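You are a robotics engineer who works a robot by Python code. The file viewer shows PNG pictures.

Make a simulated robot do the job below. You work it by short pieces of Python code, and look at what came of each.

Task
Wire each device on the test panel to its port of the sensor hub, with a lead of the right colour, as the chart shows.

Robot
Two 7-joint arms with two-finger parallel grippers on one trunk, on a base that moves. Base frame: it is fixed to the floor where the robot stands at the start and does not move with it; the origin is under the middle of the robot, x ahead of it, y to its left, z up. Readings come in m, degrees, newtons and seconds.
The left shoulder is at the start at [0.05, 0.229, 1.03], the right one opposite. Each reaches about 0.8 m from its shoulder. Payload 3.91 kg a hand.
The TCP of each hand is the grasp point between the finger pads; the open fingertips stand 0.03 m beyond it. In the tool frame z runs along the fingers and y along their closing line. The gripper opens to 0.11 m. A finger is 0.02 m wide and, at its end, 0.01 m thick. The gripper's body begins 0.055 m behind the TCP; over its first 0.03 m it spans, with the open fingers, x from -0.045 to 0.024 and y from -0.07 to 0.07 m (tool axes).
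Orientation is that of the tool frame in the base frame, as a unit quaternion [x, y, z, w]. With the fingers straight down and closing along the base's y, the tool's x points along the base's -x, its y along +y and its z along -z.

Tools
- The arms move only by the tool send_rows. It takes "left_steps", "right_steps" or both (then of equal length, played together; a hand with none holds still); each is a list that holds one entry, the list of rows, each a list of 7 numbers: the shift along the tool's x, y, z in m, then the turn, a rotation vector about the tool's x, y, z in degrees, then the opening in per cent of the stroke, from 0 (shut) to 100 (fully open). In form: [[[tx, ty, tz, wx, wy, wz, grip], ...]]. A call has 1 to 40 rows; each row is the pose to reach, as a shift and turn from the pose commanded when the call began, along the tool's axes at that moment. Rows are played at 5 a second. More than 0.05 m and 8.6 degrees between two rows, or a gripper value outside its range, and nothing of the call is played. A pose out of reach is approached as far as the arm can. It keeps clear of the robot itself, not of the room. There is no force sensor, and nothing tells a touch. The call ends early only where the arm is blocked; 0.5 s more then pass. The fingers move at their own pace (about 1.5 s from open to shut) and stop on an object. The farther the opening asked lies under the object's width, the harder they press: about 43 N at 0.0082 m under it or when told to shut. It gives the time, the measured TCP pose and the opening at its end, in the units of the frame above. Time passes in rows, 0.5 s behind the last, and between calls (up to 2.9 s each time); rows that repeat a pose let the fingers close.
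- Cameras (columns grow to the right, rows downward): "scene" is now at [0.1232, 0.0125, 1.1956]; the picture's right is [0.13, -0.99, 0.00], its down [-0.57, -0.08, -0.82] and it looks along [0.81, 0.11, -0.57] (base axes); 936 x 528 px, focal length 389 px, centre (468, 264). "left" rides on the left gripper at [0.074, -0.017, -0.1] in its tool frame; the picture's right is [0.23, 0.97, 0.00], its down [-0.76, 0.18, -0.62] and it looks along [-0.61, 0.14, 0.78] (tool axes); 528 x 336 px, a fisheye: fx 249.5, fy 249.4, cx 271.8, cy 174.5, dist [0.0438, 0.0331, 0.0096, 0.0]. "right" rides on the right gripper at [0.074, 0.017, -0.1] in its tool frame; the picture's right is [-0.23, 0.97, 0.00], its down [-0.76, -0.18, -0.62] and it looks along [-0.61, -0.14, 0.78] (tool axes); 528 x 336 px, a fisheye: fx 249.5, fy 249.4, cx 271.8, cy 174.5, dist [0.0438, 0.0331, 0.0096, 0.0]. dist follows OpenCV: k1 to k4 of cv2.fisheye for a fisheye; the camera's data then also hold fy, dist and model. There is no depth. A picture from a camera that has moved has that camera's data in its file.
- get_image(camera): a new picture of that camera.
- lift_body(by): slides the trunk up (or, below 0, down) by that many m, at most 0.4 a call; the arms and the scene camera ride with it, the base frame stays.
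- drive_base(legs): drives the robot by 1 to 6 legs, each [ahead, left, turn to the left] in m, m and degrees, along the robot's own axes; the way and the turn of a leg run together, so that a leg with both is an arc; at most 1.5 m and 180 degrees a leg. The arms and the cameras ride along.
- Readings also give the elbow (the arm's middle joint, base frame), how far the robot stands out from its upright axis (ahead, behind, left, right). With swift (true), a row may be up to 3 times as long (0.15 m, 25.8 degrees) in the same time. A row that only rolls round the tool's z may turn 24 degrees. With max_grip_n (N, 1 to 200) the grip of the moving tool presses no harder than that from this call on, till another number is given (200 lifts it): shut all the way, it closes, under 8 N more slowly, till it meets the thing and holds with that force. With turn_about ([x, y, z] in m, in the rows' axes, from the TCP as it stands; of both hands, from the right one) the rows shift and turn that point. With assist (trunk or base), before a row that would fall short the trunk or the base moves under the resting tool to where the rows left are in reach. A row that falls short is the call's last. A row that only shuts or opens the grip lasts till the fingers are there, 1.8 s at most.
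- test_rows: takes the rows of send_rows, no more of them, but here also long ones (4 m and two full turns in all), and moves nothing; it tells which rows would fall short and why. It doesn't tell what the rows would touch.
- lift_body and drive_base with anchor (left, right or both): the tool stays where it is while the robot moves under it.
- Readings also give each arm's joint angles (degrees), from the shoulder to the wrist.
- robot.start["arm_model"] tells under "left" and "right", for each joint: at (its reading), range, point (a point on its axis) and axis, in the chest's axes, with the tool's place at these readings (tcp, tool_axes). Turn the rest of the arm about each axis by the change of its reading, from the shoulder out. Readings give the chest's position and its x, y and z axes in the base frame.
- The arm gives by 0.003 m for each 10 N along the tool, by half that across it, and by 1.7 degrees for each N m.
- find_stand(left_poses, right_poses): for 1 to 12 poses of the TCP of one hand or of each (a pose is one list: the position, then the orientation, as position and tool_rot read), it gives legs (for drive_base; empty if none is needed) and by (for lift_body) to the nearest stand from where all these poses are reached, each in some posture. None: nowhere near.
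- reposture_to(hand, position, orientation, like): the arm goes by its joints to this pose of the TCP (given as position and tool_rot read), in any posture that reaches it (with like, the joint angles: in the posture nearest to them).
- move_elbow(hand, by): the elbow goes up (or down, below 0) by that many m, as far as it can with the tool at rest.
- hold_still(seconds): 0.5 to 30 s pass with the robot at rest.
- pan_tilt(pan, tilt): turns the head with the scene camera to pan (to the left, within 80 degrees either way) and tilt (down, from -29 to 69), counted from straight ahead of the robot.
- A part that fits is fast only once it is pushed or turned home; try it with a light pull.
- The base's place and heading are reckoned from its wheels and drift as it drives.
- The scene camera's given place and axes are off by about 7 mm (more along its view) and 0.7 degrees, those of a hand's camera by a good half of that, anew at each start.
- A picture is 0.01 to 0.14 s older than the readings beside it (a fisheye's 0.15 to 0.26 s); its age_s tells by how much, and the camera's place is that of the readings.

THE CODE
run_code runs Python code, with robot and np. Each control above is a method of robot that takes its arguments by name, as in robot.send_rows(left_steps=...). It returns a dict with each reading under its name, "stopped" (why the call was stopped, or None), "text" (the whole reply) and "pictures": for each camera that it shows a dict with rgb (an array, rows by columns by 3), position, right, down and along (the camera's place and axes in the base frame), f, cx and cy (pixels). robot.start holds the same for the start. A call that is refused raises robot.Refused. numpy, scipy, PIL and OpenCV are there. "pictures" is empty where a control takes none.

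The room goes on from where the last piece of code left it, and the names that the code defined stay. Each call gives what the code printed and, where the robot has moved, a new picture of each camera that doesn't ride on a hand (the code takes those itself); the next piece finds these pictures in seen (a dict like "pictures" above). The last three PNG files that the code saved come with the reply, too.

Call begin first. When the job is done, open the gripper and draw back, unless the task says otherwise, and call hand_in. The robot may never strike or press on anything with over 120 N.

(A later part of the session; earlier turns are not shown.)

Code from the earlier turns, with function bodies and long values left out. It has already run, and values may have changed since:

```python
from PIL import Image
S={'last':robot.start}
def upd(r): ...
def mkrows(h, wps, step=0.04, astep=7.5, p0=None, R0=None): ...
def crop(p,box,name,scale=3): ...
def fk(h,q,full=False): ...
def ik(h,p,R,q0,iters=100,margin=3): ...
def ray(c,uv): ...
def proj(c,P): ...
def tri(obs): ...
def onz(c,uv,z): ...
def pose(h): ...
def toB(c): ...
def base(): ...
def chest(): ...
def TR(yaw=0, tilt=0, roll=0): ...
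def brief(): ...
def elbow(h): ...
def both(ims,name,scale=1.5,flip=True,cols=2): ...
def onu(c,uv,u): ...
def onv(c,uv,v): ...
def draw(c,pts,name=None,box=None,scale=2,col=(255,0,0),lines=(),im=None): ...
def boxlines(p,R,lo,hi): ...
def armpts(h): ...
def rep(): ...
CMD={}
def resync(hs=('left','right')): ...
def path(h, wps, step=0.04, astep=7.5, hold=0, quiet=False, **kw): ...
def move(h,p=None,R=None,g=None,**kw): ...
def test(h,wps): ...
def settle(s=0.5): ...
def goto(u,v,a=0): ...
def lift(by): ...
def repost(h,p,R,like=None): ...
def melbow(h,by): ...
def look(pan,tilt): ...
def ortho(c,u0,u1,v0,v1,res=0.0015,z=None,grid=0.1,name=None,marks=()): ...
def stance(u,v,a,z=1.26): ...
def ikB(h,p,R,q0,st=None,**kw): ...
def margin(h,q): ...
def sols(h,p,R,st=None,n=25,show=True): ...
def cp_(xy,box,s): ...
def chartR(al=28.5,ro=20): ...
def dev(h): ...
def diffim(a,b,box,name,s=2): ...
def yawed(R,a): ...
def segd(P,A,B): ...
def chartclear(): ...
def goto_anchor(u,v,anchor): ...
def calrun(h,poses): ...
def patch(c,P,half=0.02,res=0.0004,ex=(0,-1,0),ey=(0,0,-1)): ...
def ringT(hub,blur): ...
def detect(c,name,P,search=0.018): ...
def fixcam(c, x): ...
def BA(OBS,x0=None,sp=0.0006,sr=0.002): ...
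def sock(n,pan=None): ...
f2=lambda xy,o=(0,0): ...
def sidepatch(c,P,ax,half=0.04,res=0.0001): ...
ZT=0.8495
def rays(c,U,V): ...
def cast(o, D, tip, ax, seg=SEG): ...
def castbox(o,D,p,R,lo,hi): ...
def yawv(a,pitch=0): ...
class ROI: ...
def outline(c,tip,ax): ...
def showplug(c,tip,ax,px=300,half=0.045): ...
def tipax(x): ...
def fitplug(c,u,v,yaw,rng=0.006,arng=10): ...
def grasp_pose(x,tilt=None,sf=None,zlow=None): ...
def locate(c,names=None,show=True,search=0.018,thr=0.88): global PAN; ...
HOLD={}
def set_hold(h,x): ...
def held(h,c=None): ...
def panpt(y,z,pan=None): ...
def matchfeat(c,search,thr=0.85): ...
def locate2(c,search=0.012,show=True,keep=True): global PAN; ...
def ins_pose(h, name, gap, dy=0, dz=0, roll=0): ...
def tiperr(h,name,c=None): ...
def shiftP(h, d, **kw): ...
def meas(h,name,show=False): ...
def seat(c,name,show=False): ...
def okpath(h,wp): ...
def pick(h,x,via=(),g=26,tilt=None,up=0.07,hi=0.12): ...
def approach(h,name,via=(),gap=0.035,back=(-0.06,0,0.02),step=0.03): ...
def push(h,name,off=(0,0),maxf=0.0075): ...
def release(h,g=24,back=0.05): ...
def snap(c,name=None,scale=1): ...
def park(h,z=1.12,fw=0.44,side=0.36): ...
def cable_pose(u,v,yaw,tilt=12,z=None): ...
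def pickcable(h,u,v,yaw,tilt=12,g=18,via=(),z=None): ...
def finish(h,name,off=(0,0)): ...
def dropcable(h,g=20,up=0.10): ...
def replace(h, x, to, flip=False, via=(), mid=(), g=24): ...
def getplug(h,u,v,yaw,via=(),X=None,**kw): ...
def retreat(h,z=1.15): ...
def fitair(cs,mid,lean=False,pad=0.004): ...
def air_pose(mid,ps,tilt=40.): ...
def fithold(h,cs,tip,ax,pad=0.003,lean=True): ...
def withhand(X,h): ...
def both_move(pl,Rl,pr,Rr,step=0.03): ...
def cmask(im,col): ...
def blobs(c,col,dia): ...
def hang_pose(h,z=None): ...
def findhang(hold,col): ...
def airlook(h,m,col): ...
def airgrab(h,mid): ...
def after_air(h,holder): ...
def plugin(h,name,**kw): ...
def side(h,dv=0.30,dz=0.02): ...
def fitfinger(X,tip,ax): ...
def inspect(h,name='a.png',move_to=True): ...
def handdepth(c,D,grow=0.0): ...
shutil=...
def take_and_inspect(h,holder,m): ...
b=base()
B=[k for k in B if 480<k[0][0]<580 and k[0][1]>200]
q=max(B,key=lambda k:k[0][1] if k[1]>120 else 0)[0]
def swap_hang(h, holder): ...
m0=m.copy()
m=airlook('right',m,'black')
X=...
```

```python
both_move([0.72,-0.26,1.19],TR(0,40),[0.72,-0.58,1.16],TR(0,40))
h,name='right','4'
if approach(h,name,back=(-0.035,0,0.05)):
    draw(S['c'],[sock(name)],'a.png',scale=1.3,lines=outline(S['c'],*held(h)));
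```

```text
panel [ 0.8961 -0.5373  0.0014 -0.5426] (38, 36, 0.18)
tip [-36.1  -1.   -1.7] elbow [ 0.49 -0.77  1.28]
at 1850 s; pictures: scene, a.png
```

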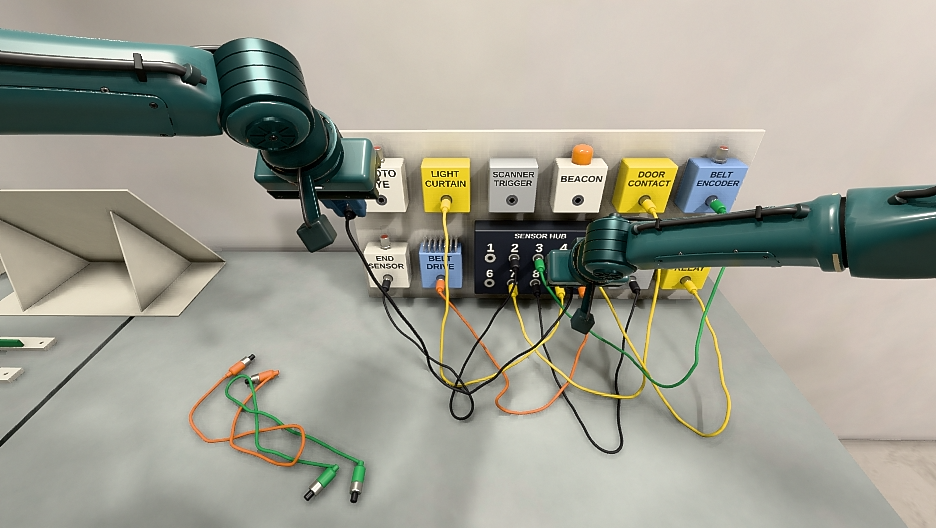

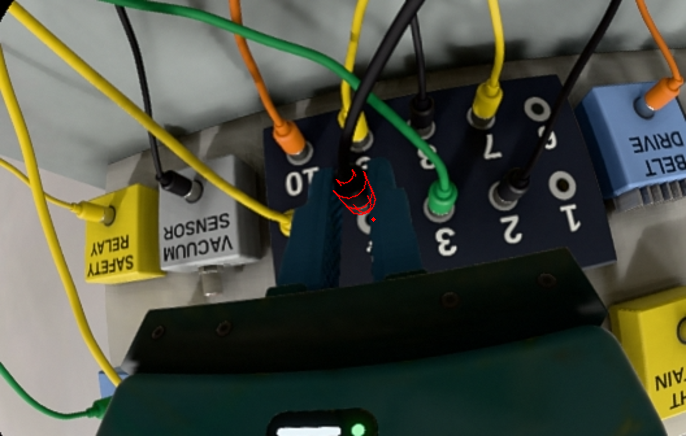

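```python
if finish('right','4'):
    retreat('right',1.18); plugin('left','PHOTO',back=(-0.05,0,0.02))
```

```text
[[-3.0, -0.7, 0.3], [2.0, -0.1, 0.7, 0.0], [4.5, -0.2, 0.7, 0.5], [5.6, -0.2, 0.7, 2.4], [6.6, -0.3, 0.8, 4.4], [11.0, -0.2, 0.7, 3.0], [11.2, -0.1, 0.7, 5.8], [11.3, 0.1, 0.5, 8.7]]
HOME (array([-2.5, -1.2,  0.6]), array([-0.08,  0.28, -0.12]), 0.0143)
pull [11.1 -0.5  0.1] (array([ 0.5, -1.3,  0.3]), array([-0.07, -0.24, -0.07]), 0.0143)
rest [11.1 -0.7  0.2] (array([-1.8, -1.3,  0.5]), array([ 0.04,  0.15, -0.19]), 0.0143)
panel [ 0.8953 -0.5364 -0.0015 -0.2227] (43, 43, 0.14)
tip [-35.9  -1.    3.3] elbow [ 0.47 -0.05  1.34]
[[-2.9, -0.3, -0.2], [1.1, 0.3, 0.8, 0.9], [2.9, 0.2, 0.9, 2.1], [4.9, 0.2, 1.0, 3.1], [6.1, 0.3, 0.8, 4.9], [9.9, 0.0, 1.1, 4.1], [10.6, 0.1, 0.9, 6.4], [10.4, 0.1, 0.9, 9.6]]
HOME (array([-1.1,  0. ,  3. ]), array([ 0.21,  0.23, -0.22]), 0.0145)
pull [10.5 -0.8  1. ] (array([1.4, 0. , 1.9]), array([ 0.12, -0.27, -0.21]), 0.0145)
rest [10.3 -0.6  0.9] (array([-0.9, -0. ,  2.2]), array([ 0.1 , -0.12, -0.11]), 0.0145)
at 1890 s; pictures: scene
```

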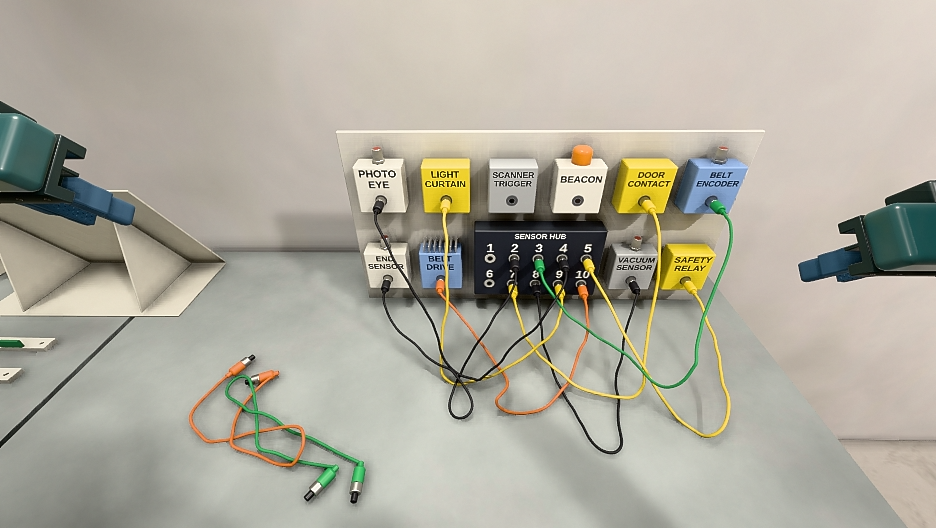

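```python
path('right',[park('right',1.22,0.42,0.38)]); path('left',[park('left',1.22,0.42,0.38)])
goto(0.16,-0.02,0); X=look(-5,42); locate2(X)
move('right',[0.61,-0.11,1.02],TR(20,8),g=100,hold=2); settle(); a=snap('right')
path('right',[park('right',1.18)])
A=ortho(a,0.52,0.79,-0.27,0.06,res=0.0005,z=0.855,grid=0.05); B=ortho(X,0.52,0.79,-0.27,0.06,res=0.0005,z=0.855,grid=0.05)
Image.fromarray(np.hstack([B,A])).save('a.png')
```

```text
panel [ 0.8929 -0.5381  0.     -0.4548] (86, 86, 0.07)
at 1902 s; pictures: scene, a.png
```

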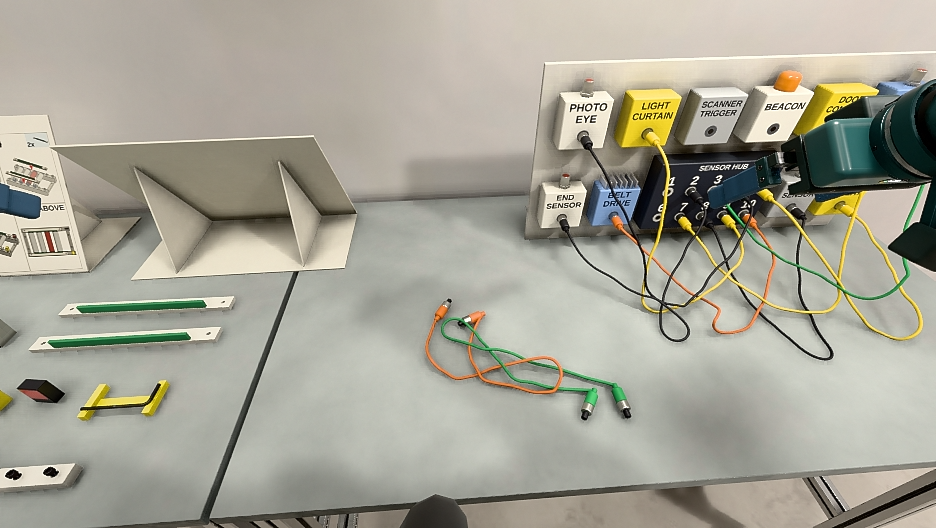

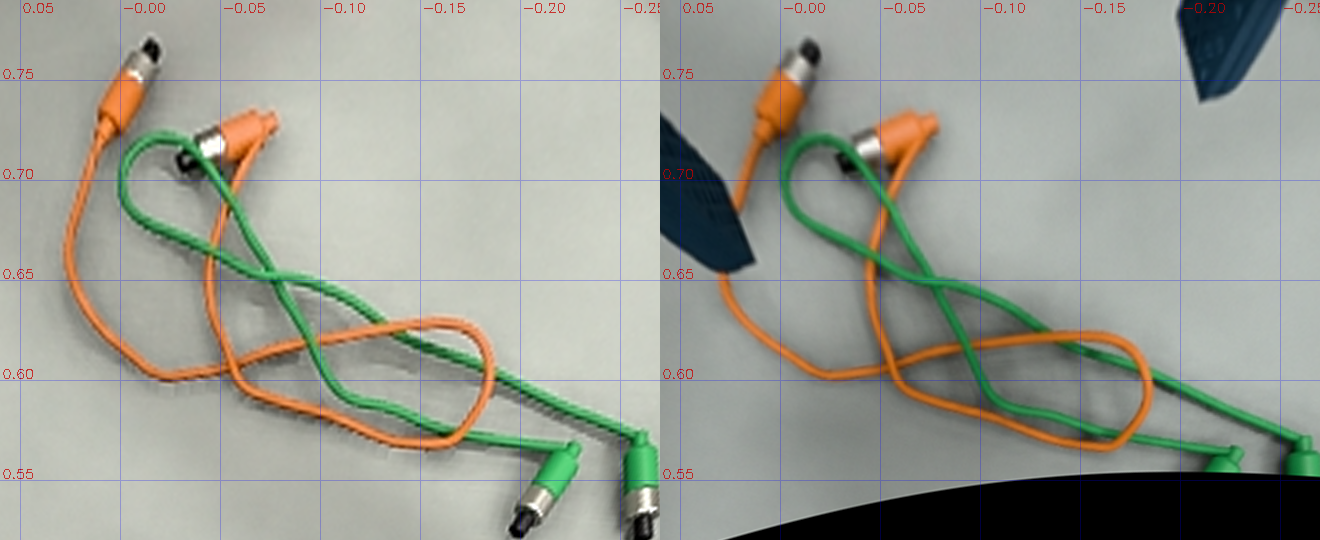

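```python
import inspect as _i
print(brief() if callable(brief) else '')
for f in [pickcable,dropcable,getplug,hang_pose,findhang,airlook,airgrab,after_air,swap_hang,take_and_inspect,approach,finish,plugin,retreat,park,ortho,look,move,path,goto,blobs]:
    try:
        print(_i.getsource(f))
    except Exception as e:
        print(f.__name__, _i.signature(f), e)
```

```text
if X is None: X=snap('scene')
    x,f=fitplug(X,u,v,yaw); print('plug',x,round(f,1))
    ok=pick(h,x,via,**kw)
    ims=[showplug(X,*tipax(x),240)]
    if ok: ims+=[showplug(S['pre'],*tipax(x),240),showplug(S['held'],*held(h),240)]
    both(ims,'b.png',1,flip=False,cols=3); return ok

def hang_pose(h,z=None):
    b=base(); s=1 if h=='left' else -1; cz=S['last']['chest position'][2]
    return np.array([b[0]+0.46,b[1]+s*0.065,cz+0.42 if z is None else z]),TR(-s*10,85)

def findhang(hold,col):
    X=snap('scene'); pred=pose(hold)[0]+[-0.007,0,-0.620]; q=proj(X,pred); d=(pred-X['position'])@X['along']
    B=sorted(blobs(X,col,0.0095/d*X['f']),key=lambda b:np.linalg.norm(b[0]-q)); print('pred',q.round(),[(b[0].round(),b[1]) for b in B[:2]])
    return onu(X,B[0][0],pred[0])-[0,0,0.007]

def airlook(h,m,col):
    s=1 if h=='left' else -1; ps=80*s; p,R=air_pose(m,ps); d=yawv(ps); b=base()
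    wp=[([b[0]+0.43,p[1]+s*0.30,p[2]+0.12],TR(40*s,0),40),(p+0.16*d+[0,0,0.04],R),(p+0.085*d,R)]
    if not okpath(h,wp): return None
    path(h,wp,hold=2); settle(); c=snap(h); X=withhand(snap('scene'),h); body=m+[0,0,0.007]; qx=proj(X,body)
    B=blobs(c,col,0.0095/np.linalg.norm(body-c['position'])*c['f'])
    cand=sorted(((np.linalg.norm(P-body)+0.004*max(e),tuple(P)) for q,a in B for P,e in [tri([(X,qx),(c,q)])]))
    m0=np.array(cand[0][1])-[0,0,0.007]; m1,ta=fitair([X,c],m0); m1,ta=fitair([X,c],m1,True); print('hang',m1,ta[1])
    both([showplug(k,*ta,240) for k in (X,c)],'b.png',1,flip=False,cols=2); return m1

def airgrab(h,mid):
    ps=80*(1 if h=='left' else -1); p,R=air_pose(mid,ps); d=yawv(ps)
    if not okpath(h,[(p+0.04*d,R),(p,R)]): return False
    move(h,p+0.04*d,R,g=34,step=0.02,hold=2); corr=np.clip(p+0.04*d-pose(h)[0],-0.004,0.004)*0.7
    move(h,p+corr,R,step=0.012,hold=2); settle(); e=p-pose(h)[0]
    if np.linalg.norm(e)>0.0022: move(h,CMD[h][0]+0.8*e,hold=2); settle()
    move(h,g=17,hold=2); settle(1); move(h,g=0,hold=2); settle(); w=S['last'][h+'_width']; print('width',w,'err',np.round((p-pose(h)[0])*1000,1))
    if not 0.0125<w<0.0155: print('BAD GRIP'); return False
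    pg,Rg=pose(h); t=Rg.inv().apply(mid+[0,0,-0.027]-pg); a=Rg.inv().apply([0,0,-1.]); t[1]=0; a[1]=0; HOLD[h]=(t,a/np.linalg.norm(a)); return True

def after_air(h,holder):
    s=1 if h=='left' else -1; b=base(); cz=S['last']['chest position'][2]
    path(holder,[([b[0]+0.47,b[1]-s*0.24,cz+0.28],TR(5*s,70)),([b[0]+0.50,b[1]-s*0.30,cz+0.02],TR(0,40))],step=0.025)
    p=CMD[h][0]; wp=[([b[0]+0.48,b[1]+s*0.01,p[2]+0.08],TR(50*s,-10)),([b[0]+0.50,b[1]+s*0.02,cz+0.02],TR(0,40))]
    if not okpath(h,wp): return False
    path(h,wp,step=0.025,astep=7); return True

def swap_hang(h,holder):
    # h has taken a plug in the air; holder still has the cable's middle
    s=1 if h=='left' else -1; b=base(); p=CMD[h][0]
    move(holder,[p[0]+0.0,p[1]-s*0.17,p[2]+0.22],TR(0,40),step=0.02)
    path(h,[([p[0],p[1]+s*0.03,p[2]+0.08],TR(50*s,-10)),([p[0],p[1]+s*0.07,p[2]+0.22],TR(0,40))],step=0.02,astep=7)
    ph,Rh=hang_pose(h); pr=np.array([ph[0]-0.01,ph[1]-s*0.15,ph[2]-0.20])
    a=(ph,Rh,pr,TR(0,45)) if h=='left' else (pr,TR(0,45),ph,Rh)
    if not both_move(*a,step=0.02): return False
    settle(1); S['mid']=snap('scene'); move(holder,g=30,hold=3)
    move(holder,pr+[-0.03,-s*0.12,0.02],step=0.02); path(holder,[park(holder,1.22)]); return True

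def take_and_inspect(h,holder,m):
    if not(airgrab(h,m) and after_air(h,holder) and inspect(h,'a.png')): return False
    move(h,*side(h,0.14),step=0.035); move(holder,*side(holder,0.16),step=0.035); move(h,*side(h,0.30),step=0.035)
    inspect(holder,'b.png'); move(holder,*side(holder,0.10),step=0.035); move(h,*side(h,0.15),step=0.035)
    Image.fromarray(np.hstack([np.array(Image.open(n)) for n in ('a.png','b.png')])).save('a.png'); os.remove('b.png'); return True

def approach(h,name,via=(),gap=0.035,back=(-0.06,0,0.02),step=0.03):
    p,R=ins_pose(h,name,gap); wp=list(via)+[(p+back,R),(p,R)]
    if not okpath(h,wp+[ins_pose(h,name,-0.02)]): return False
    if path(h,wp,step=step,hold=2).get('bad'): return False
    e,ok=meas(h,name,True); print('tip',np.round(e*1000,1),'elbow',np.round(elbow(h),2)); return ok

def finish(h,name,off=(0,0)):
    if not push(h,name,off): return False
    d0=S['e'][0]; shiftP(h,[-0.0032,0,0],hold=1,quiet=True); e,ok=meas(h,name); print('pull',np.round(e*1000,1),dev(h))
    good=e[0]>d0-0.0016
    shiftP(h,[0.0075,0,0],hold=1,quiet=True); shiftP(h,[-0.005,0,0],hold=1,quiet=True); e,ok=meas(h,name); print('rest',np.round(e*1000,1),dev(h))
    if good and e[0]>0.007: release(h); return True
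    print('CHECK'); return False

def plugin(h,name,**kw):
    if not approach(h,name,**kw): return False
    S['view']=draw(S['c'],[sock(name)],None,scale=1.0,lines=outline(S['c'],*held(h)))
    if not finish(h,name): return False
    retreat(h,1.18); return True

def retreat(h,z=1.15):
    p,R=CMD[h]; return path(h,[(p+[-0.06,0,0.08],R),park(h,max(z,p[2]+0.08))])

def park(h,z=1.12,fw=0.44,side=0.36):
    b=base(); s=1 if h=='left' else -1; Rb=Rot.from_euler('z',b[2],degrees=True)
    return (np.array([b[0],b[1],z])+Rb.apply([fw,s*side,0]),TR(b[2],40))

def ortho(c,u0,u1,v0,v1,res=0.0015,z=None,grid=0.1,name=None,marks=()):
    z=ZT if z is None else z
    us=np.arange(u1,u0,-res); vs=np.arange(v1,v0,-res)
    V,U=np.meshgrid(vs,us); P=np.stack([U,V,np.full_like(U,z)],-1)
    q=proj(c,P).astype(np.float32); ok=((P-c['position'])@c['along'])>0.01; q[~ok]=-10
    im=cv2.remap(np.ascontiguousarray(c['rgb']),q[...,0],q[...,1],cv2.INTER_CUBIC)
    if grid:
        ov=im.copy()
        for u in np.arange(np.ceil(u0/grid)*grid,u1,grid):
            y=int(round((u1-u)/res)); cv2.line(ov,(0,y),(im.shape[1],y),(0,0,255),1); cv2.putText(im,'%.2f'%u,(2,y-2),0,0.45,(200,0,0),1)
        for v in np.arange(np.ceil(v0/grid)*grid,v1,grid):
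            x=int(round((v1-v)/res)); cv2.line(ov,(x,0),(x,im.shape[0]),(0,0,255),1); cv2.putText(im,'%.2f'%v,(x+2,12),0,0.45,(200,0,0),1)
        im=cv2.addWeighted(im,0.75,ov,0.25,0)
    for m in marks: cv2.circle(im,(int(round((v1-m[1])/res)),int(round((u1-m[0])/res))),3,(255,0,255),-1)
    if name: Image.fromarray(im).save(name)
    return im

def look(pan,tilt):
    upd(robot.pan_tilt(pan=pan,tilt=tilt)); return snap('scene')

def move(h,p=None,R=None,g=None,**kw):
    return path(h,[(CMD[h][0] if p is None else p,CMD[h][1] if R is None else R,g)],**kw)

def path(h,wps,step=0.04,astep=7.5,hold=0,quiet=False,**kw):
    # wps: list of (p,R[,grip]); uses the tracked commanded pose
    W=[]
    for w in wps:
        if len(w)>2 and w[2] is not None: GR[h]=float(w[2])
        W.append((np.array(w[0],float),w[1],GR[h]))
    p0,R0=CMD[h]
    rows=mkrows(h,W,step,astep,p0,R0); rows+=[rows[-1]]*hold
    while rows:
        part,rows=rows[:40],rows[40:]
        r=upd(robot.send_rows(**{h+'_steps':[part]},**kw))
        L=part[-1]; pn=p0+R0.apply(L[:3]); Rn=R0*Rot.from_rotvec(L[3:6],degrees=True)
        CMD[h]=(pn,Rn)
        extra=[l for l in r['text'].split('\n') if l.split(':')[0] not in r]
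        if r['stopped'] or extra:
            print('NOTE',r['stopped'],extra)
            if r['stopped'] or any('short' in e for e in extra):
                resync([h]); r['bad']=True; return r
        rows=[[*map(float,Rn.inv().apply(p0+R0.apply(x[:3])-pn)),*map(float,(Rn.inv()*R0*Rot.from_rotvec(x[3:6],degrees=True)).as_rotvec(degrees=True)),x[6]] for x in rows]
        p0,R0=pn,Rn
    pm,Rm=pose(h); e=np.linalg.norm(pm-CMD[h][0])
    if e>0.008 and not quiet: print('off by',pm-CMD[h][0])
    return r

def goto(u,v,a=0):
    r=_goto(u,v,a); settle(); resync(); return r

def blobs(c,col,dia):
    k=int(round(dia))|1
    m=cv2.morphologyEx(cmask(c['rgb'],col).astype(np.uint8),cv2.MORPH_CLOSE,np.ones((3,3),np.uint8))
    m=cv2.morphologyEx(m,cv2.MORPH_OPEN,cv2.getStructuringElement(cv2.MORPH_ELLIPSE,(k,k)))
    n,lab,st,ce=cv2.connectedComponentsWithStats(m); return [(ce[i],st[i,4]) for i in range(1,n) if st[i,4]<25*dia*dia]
at 1902 s; pictures: none, as the robot has not moved
```

```python
X=look(-5,42)
Image.fromarray(X['rgb']).save('a.png')
ortho(X,0.42,0.95,-0.45,0.25,res=0.0008,z=ZT+0.003,grid=0.05,name='b.png')
print(base(),chest() if callable(chest) else '')
```

```text
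[ 0.1558 -0.0124  0.3   ] (array([ 0.1524, -0.013 ,  1.2435]), Rotation.from_matrix(array([[ 1.    , -0.0082,  0.    ],
                            [ 0.0082,  1.    ,  0.    ],
                            [ 0.    ,  0.    ,  1.    ]])))
at 1903 s; pictures: scene, a.png, b.png
```

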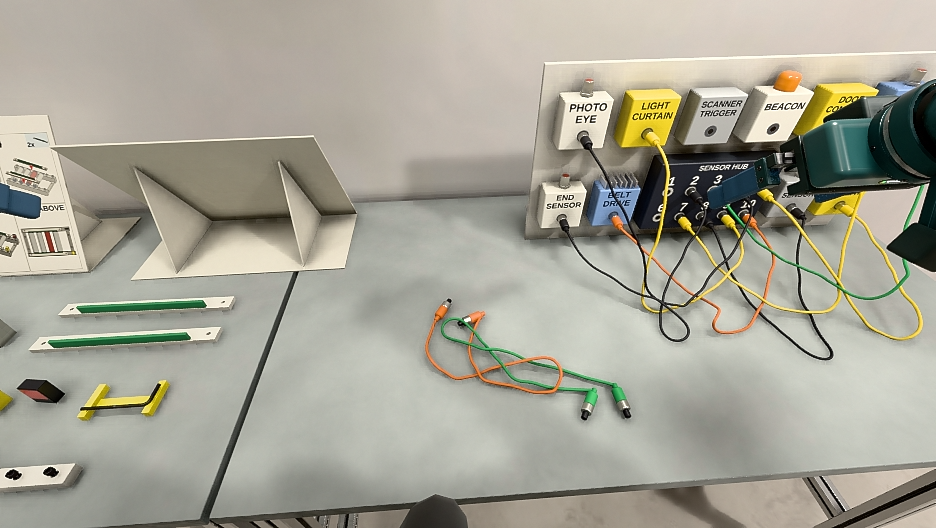

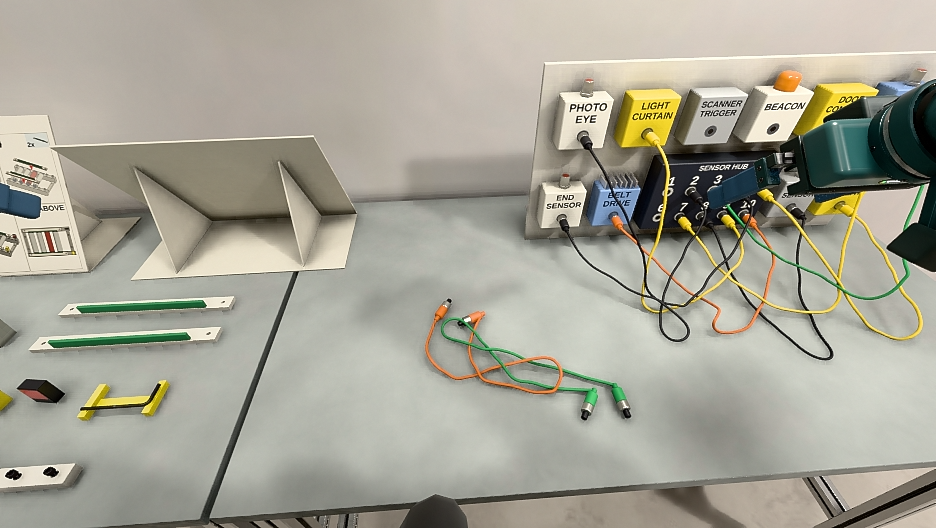

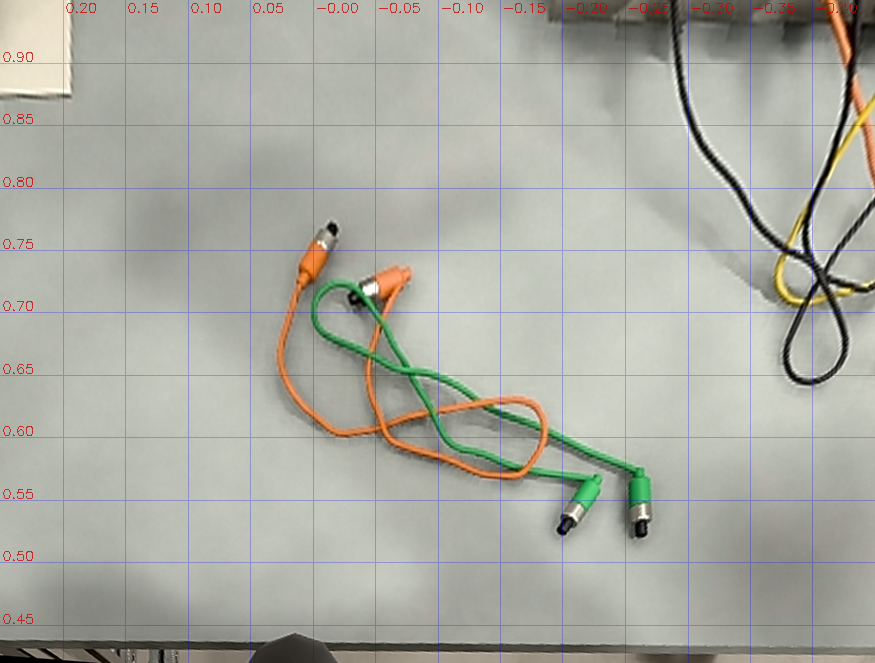

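```python
p,R=cable_pose(0.677,-0.017,60,12,None)
wp=[([0.62,-0.15,1.10],TR(30,25),18),(p+[0,0,0.10],R,18)]
print(okpath('right',wp+[(p,R)]))
path('right',wp,step=0.035,hold=2); settle()
c=snap('right'); X=snap('scene')
a=ortho(c,0.60,0.80,-0.12,0.08,res=0.0004,z=ZT+0.003,grid=0.05,marks=[(0.677,-0.017)])
b=ortho(X,0.60,0.80,-0.12,0.08,res=0.0004,z=ZT+0.003,grid=0.05,marks=[(0.677,-0.017)])
Image.fromarray(np.hstack([a,b])).save('a.png')
```

```text
True
at 1907 s; pictures: scene, a.png
```

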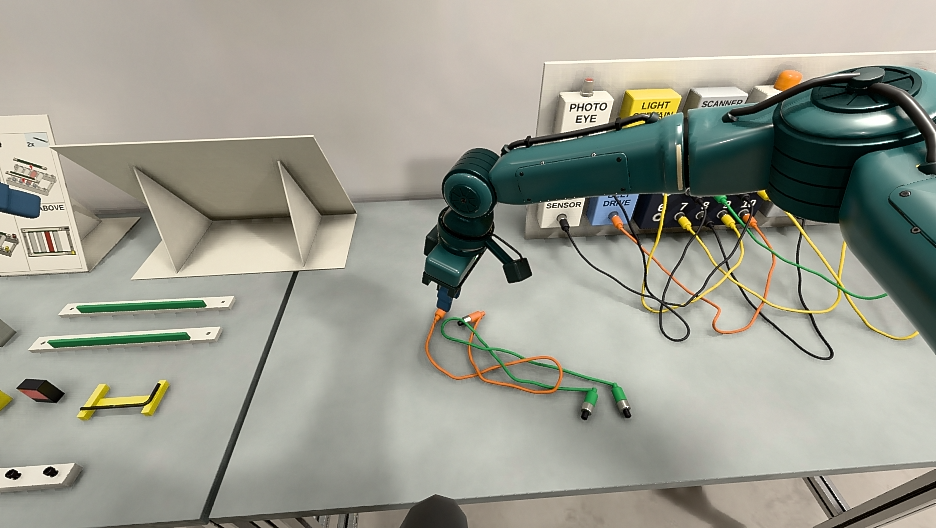

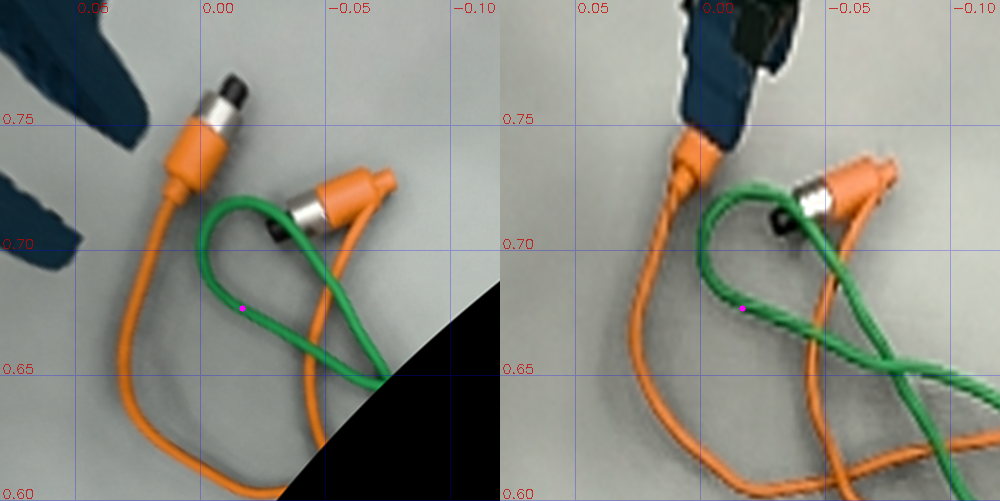

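```python
ok=pickcable('right',0.677,-0.017,58,g=16); print(ok)
if ok:
    p,R=CMD['right']
    path('right',[([0.665,-0.04,1.05],TR(45,15))],step=0.015,hold=2); settle()
X=snap('scene'); Image.fromarray(S['held']['rgb']).save('a.png')
```

```text
at [0.2 1.5 0.1] width 0.0032
True
at 1916 s; pictures: scene, a.png
```

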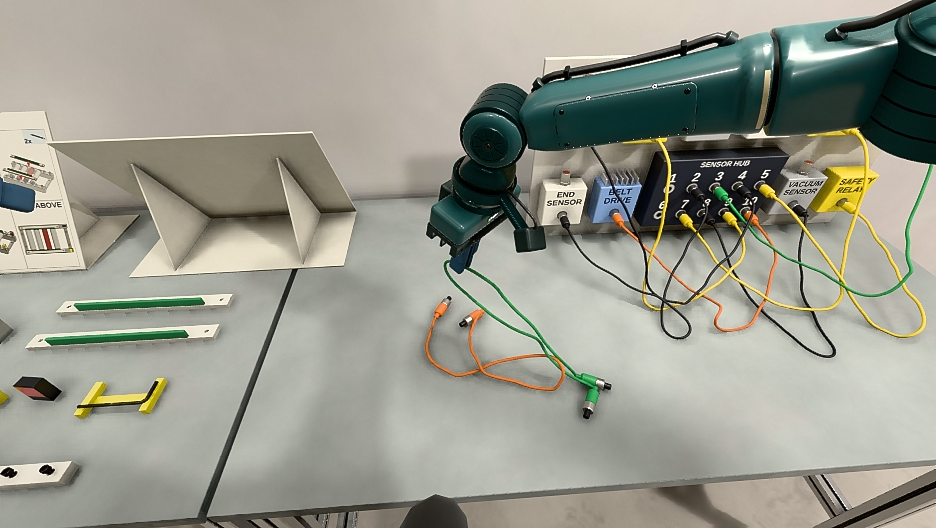

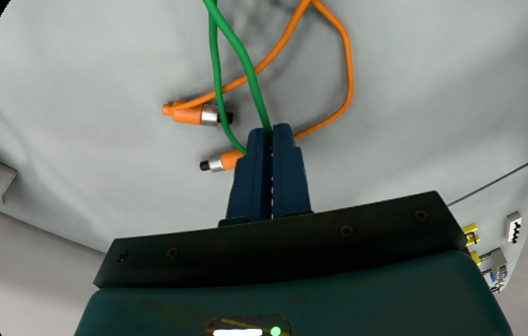

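```python
ims=[]
for p,R in [([0.66,-0.05,1.15],TR(30,25)),([0.65,-0.06,1.22],TR(15,35)),([0.64,-0.07,1.28],TR(5,45))]:
    path('right',[(p,R)],step=0.012,hold=2); settle(); X=snap('scene'); ims.append(X['rgb'][100:480,350:700])
Image.fromarray(np.hstack(ims)).save('a.png')
```

```text
at 1924 s; pictures: scene, a.png
```

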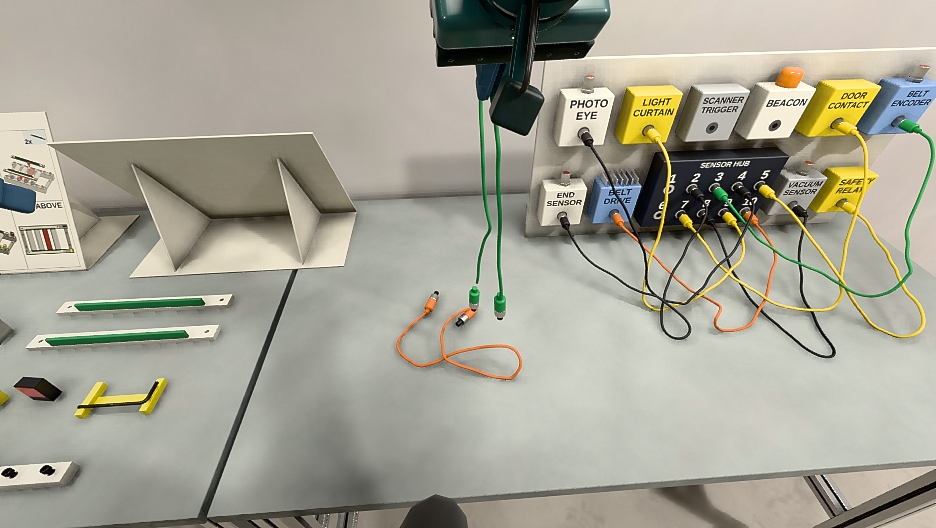

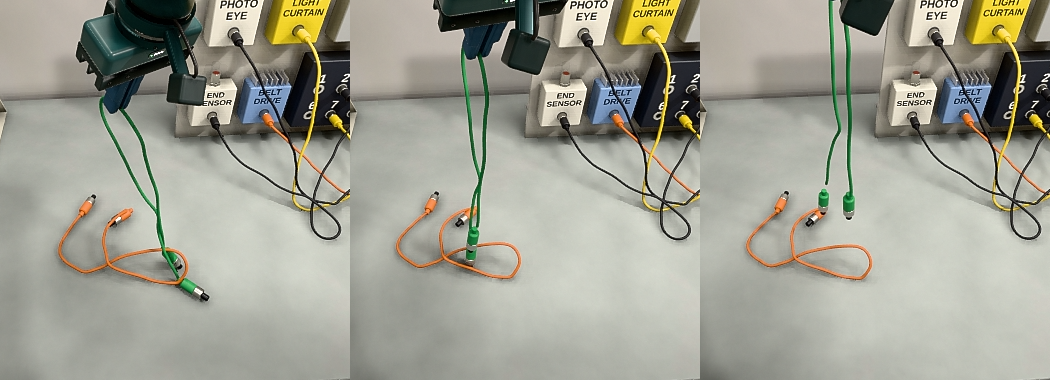

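```python
b=base()
path('right',[([b[0]+0.44,b[1]-0.06,1.42],TR(-15,55))],step=0.008,hold=2)
upd(robot.hold_still(seconds=30)); X=look(0,42)
print(pose('right')[0])
B=blobs(X,'green',0.0095/0.52*X['f']); print(B)
Image.fromarray(X['rgb'][100:450,350:700]).resize((700,700),Image.BICUBIC).save('a.png')
```

```text
[ 0.5948 -0.071   1.4208]
[(array([558.2767,  51.845 ]), np.int32(871)), (array([540.3362, 176.0611]), np.int32(229)), (array([765.939 , 207.0061]), np.int32(164)), (array([531.3012, 242.9059]), np.int32(425)), (array([184.49  , 284.4303]), np.int32(753)), (array([160.4865, 314.6971]), np.int32(888))]
at 1962 s; pictures: scene, a.png
```

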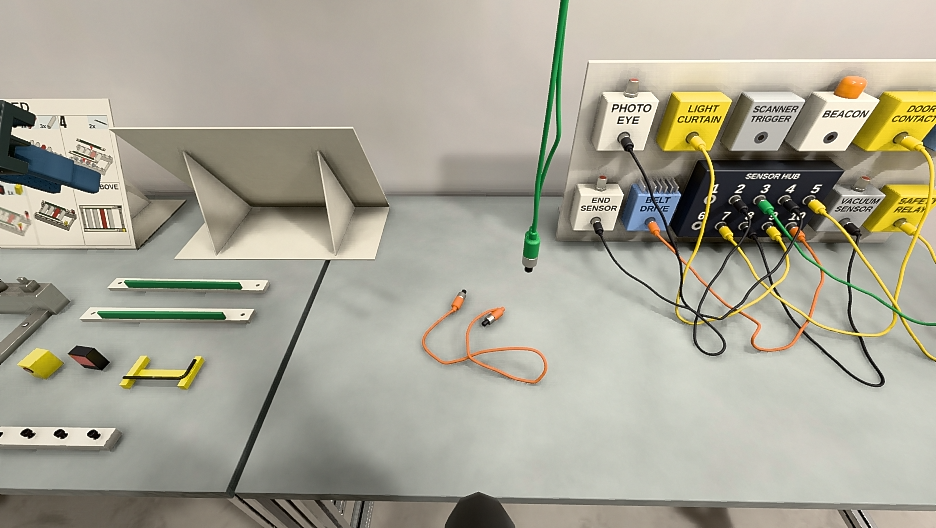

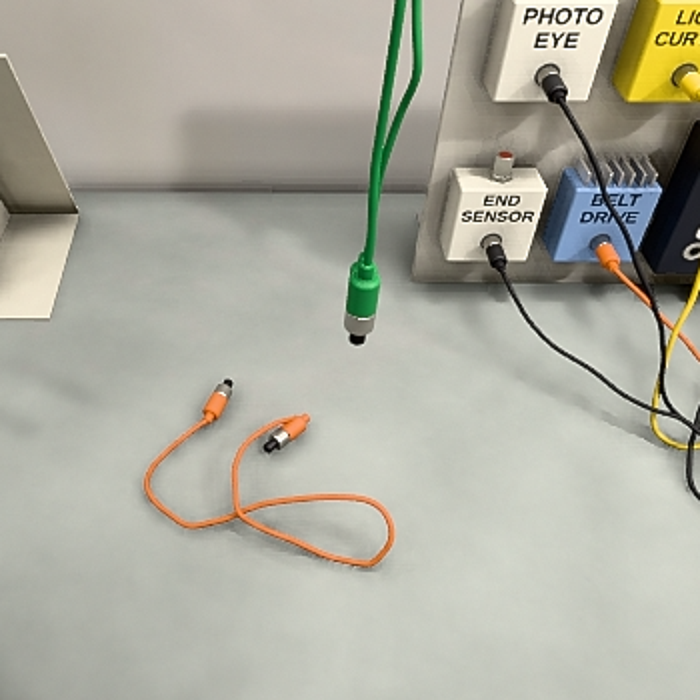

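```python
m=onu(X,np.array([531.3,243]),0.585)-[0,0,0.007]; print(m)
h='left'; s=1; ps=80; p,R=air_pose(m,ps); d=yawv(ps); b=base()
print(p,d)
wp=[([b[0]+0.43,p[1]+s*0.30,p[2]+0.12],TR(40*s,0),40),(p+0.16*d+[0,0,0.02],R)]
print(okpath(h,wp))
path(h,wp,hold=2); settle(); c=snap('left'); X=snap('scene')
Image.fromarray(c['rgb']).resize((1056,672),Image.BICUBIC).save('a.png')
print(blobs(c,'green',0.0095/0.25*c['f']))
```

```text
[ 0.585  -0.0701  1.1264]
[ 0.5885 -0.0504  1.1487] [0.1736 0.9848 0.    ]
True
[(array([238.0269,   9.1731]), np.int32(260)), (array([296.5   ,   2.0303]), np.int32(66))]
at 1967 s; pictures: scene, a.png
```

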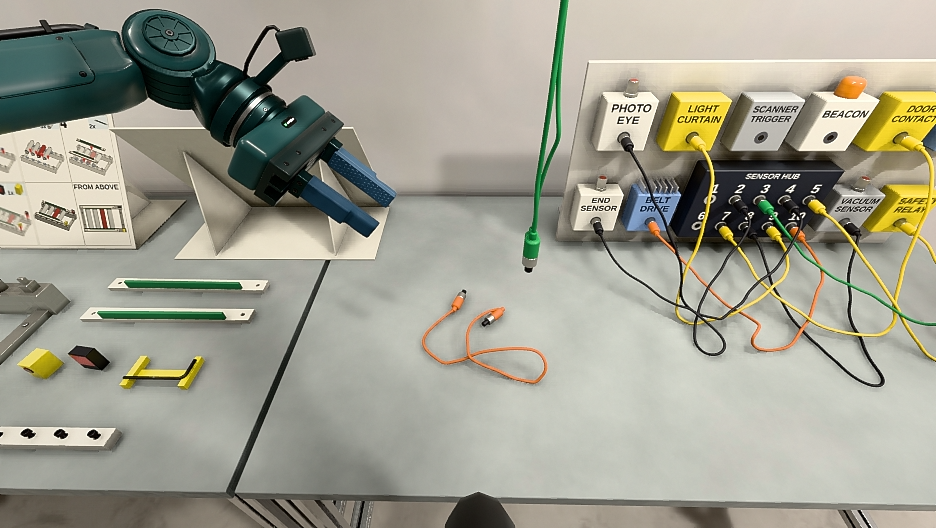

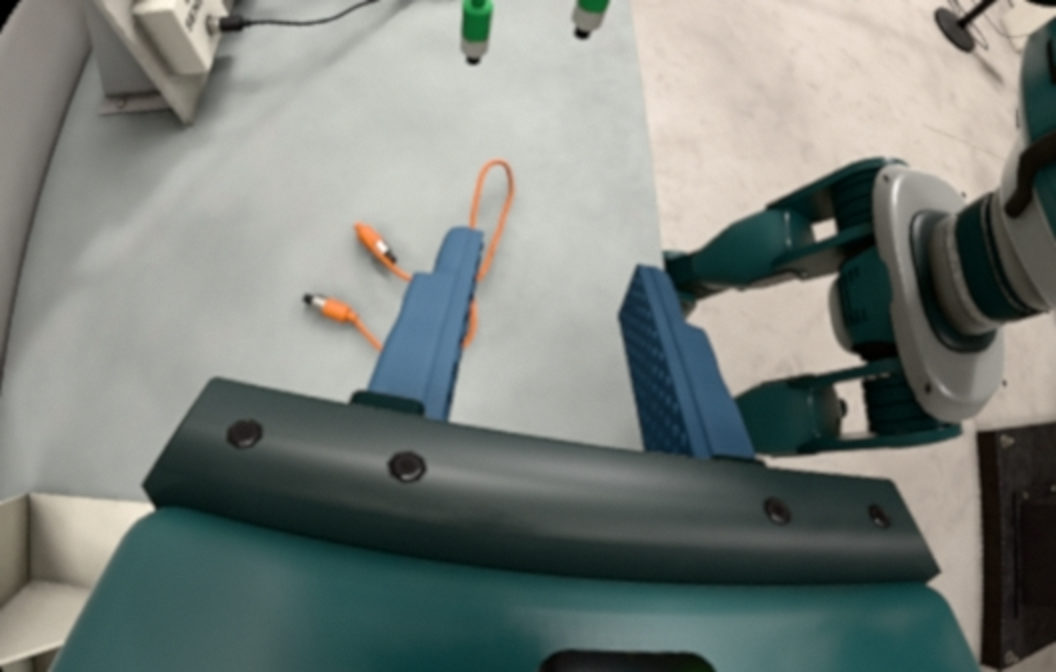

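```python
X=withhand(X,'left')
for q in [(238,11),(296,2)]:
    print(tri([(X,np.array([531.3,243])),(c,np.array(q,float))]))
P,e=tri([(X,np.array([531.3,243])),(c,np.array([238,11.]))])
m=P-[0,0,0.007]
p,R=air_pose(m,80); d=yawv(80)
move('left',p+0.085*d,R,step=0.03,hold=2); settle(); c=snap('left'); X=withhand(snap('scene'),'left')
print(blobs(c,'green',0.0095/0.18*c['f']), proj(c,m+[0,0,0.007]))
Image.fromarray(c['rgb']).resize((1056,672),Image.BICUBIC).save('a.png')
```

```text
(array([ 0.6363, -0.0801,  1.0916]), [0.31, 0.35])
(array([ 0.5851, -0.0674,  1.1288]), [4.56, 4.88])
[(array([389.413 ,  16.4142]), np.int32(862)), (array([290.8292,  28.8696]), np.int32(644))] [289.9746  31.2692]
at 1969 s; pictures: scene, a.png
```

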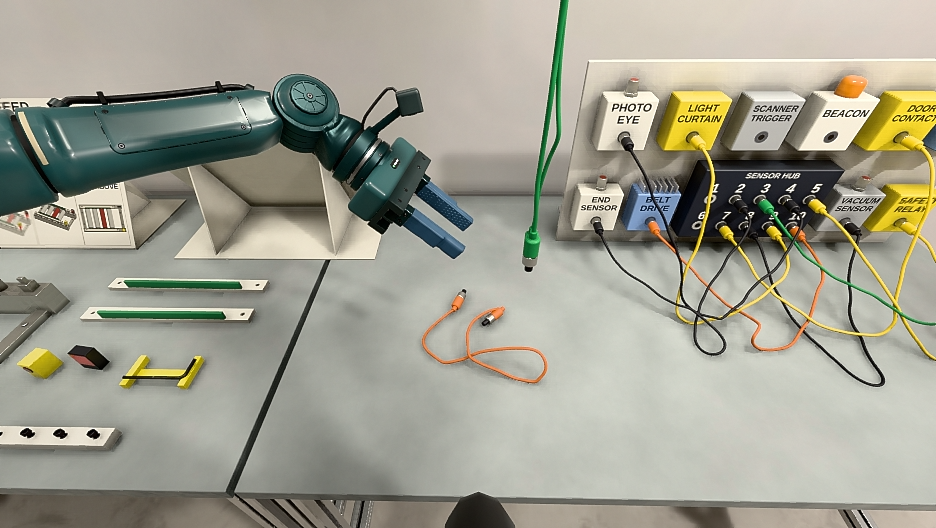

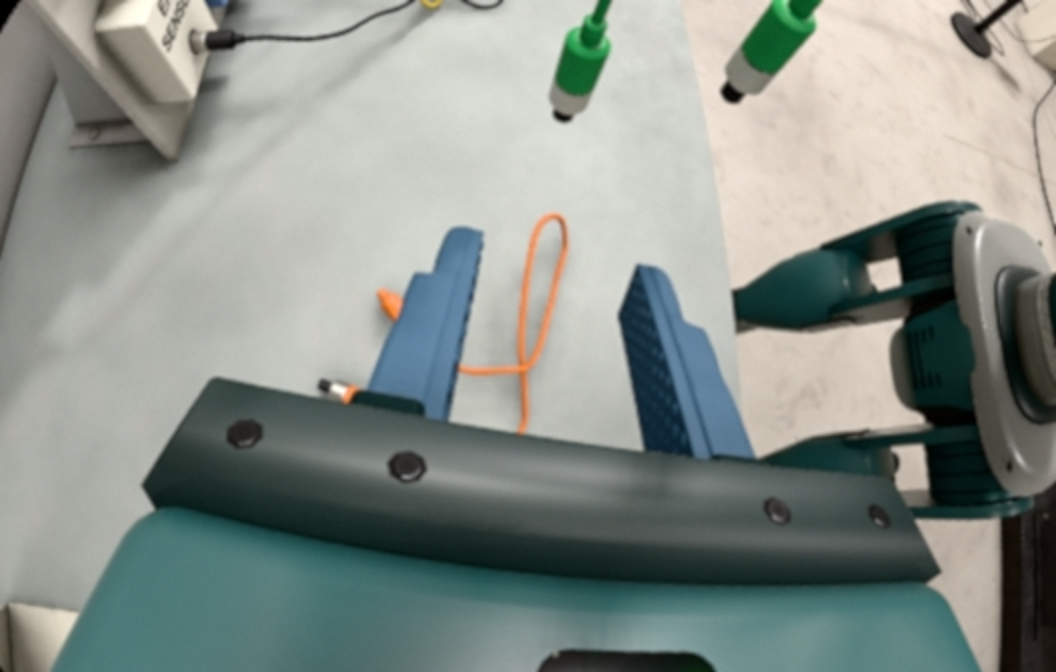

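```python
c1=c
move('left',p+0.07*d+[0.06,0,0.02],R,step=0.03,hold=2); settle(); c2=snap('left')
move('left',p+0.06*d+[0.0,0,0.0],R,step=0.03,hold=2); settle(); c3=snap('left')
m1,ta=fitair([c1,c2,c3],m); m1,ta=fitair([c1,c2,c3],m1,True); print(m,m1,ta[1])
both([showplug(k,*ta,240) for k in (c1,c2,c3)],'b.png',1,flip=False,cols=3)
```

```text
[ 0.6363 -0.0801  1.0846] [ 0.6354 -0.082   1.0839] [ 0.0089  0.0084 -0.9999]
at 1973 s; pictures: scene, b.png
```

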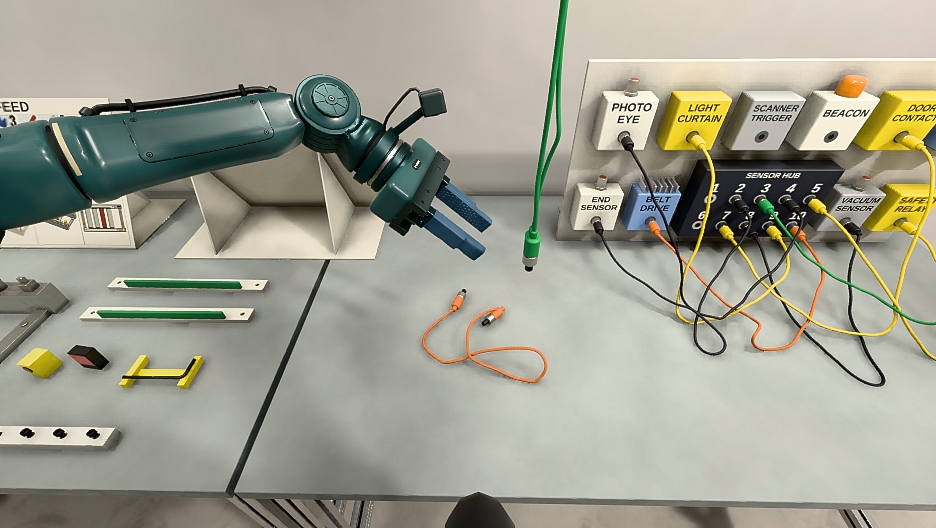

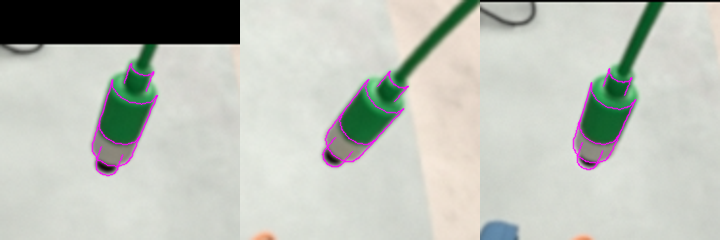

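```python
ok=airgrab('left',m1); print(ok)
Image.fromarray(snap('left')['rgb']).save('a.png')
```

```text
width 0.0148 err [-1.6 -0.9  0.8]
True
at 1979 s; pictures: scene, a.png
```

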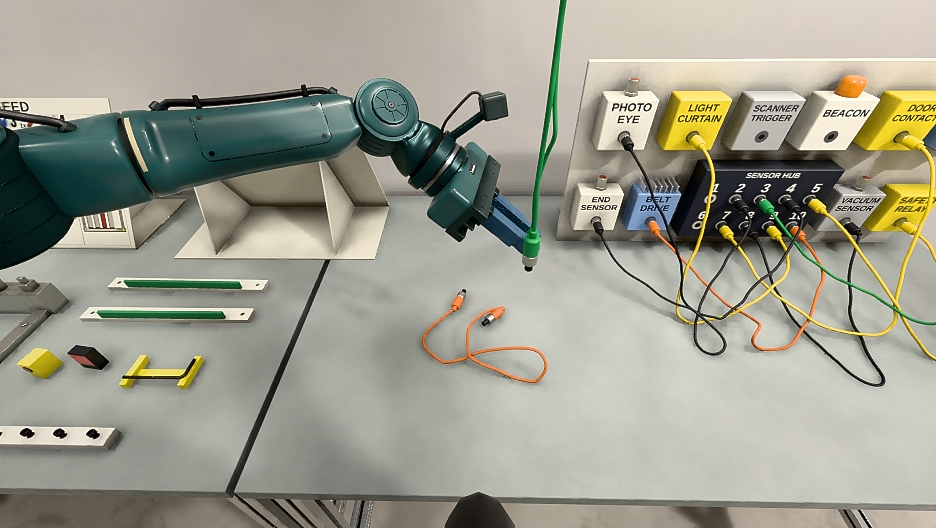

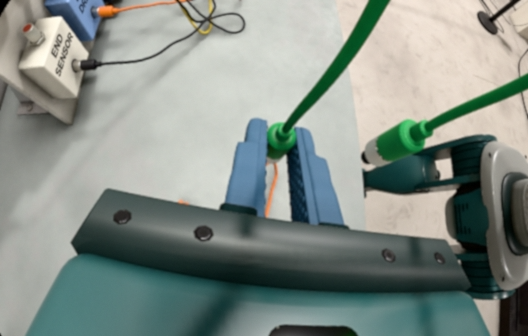

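```python
ok=swap_hang('left','right'); print(ok)
if ok:
    upd(robot.hold_still(seconds=30)); upd(robot.hold_still(seconds=12))
    m=findhang('left','green'); print(m)
Image.fromarray(S['mid']['rgb']).save('a.png')
```

```text
True
pred [421. 288.] [(array([421., 297.]), np.int32(224)), (array([767., 207.]), np.int32(169))]
[0.6101 0.0552 1.0154]
at 2038 s; pictures: scene, a.png
```

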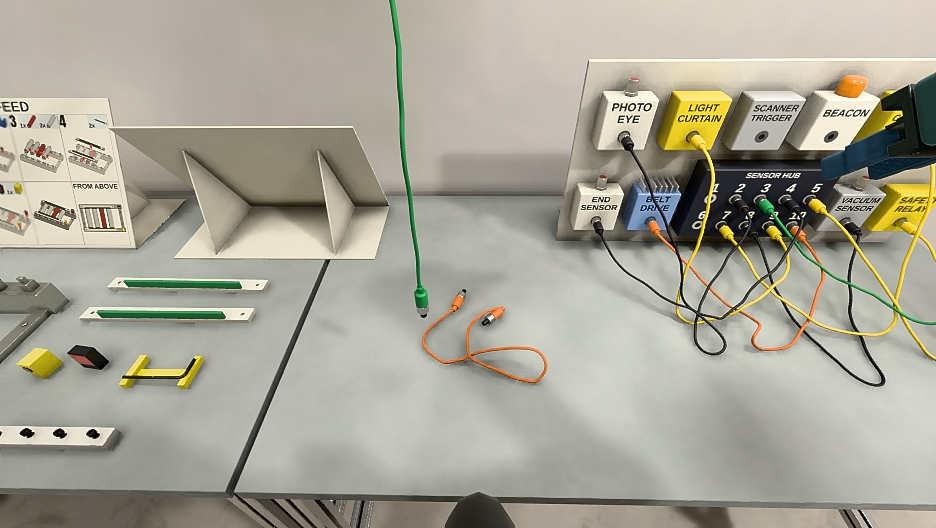

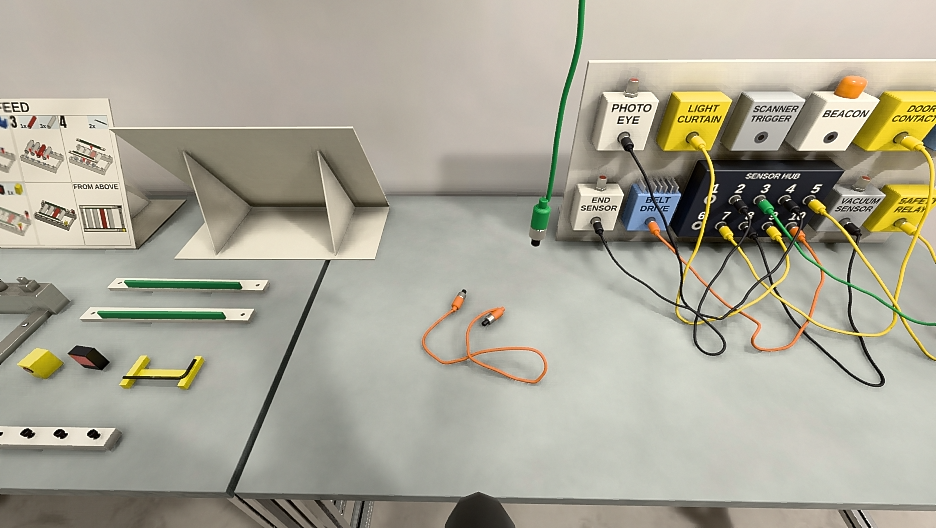

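```python
m1=airlook('right',m,'green'); print(m1)
```

```text
hang [0.6001 0.0537 1.0277] [-0.011  -0.0091 -0.9999]
[0.6001 0.0537 1.0277]
at 2045 s; pictures: scene, b.png
```

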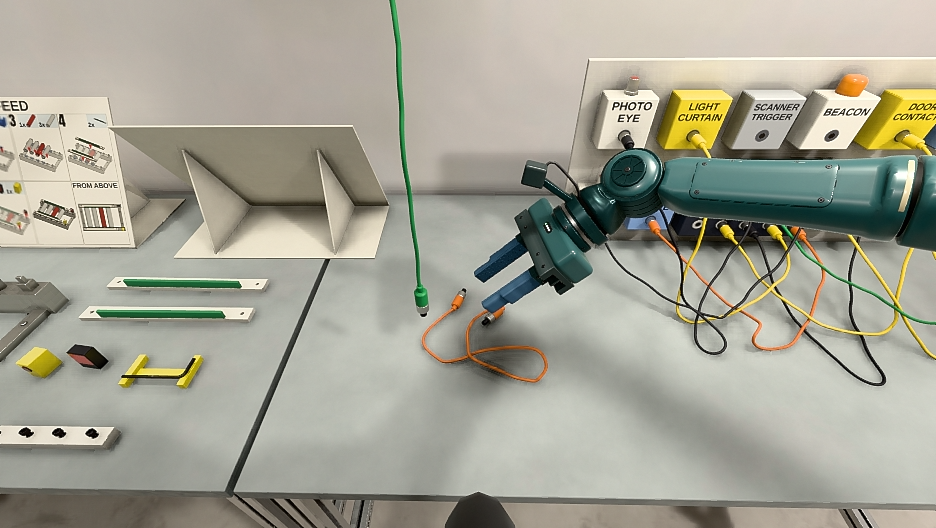

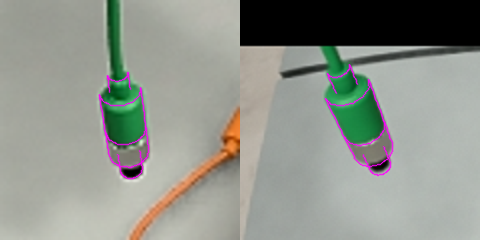

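```python
ok=take_and_inspect('right','left',m1); print(ok, HOLD)
```

```text
width 0.014 err [ 1.1  0.4 -1.1]
right hold [-25.5   0.   47.9] -> [-25.2   0.   46.2] tilt 37.8 finger [0.2 0.  1.6]
left hold [-23.6   0.   47.3] -> [-24.   0.  44.] tilt 40.4 finger [1.  0.  0.6]
True {'left': (array([-0.024,  0.   ,  0.044]), array([-0.7616,  0.    ,  0.6481])), 'right': (array([-0.0252,  0.    ,  0.0462]), array([-0.7905,  0.    ,  0.6125]))}
at 2083 s; pictures: scene, a.png
```

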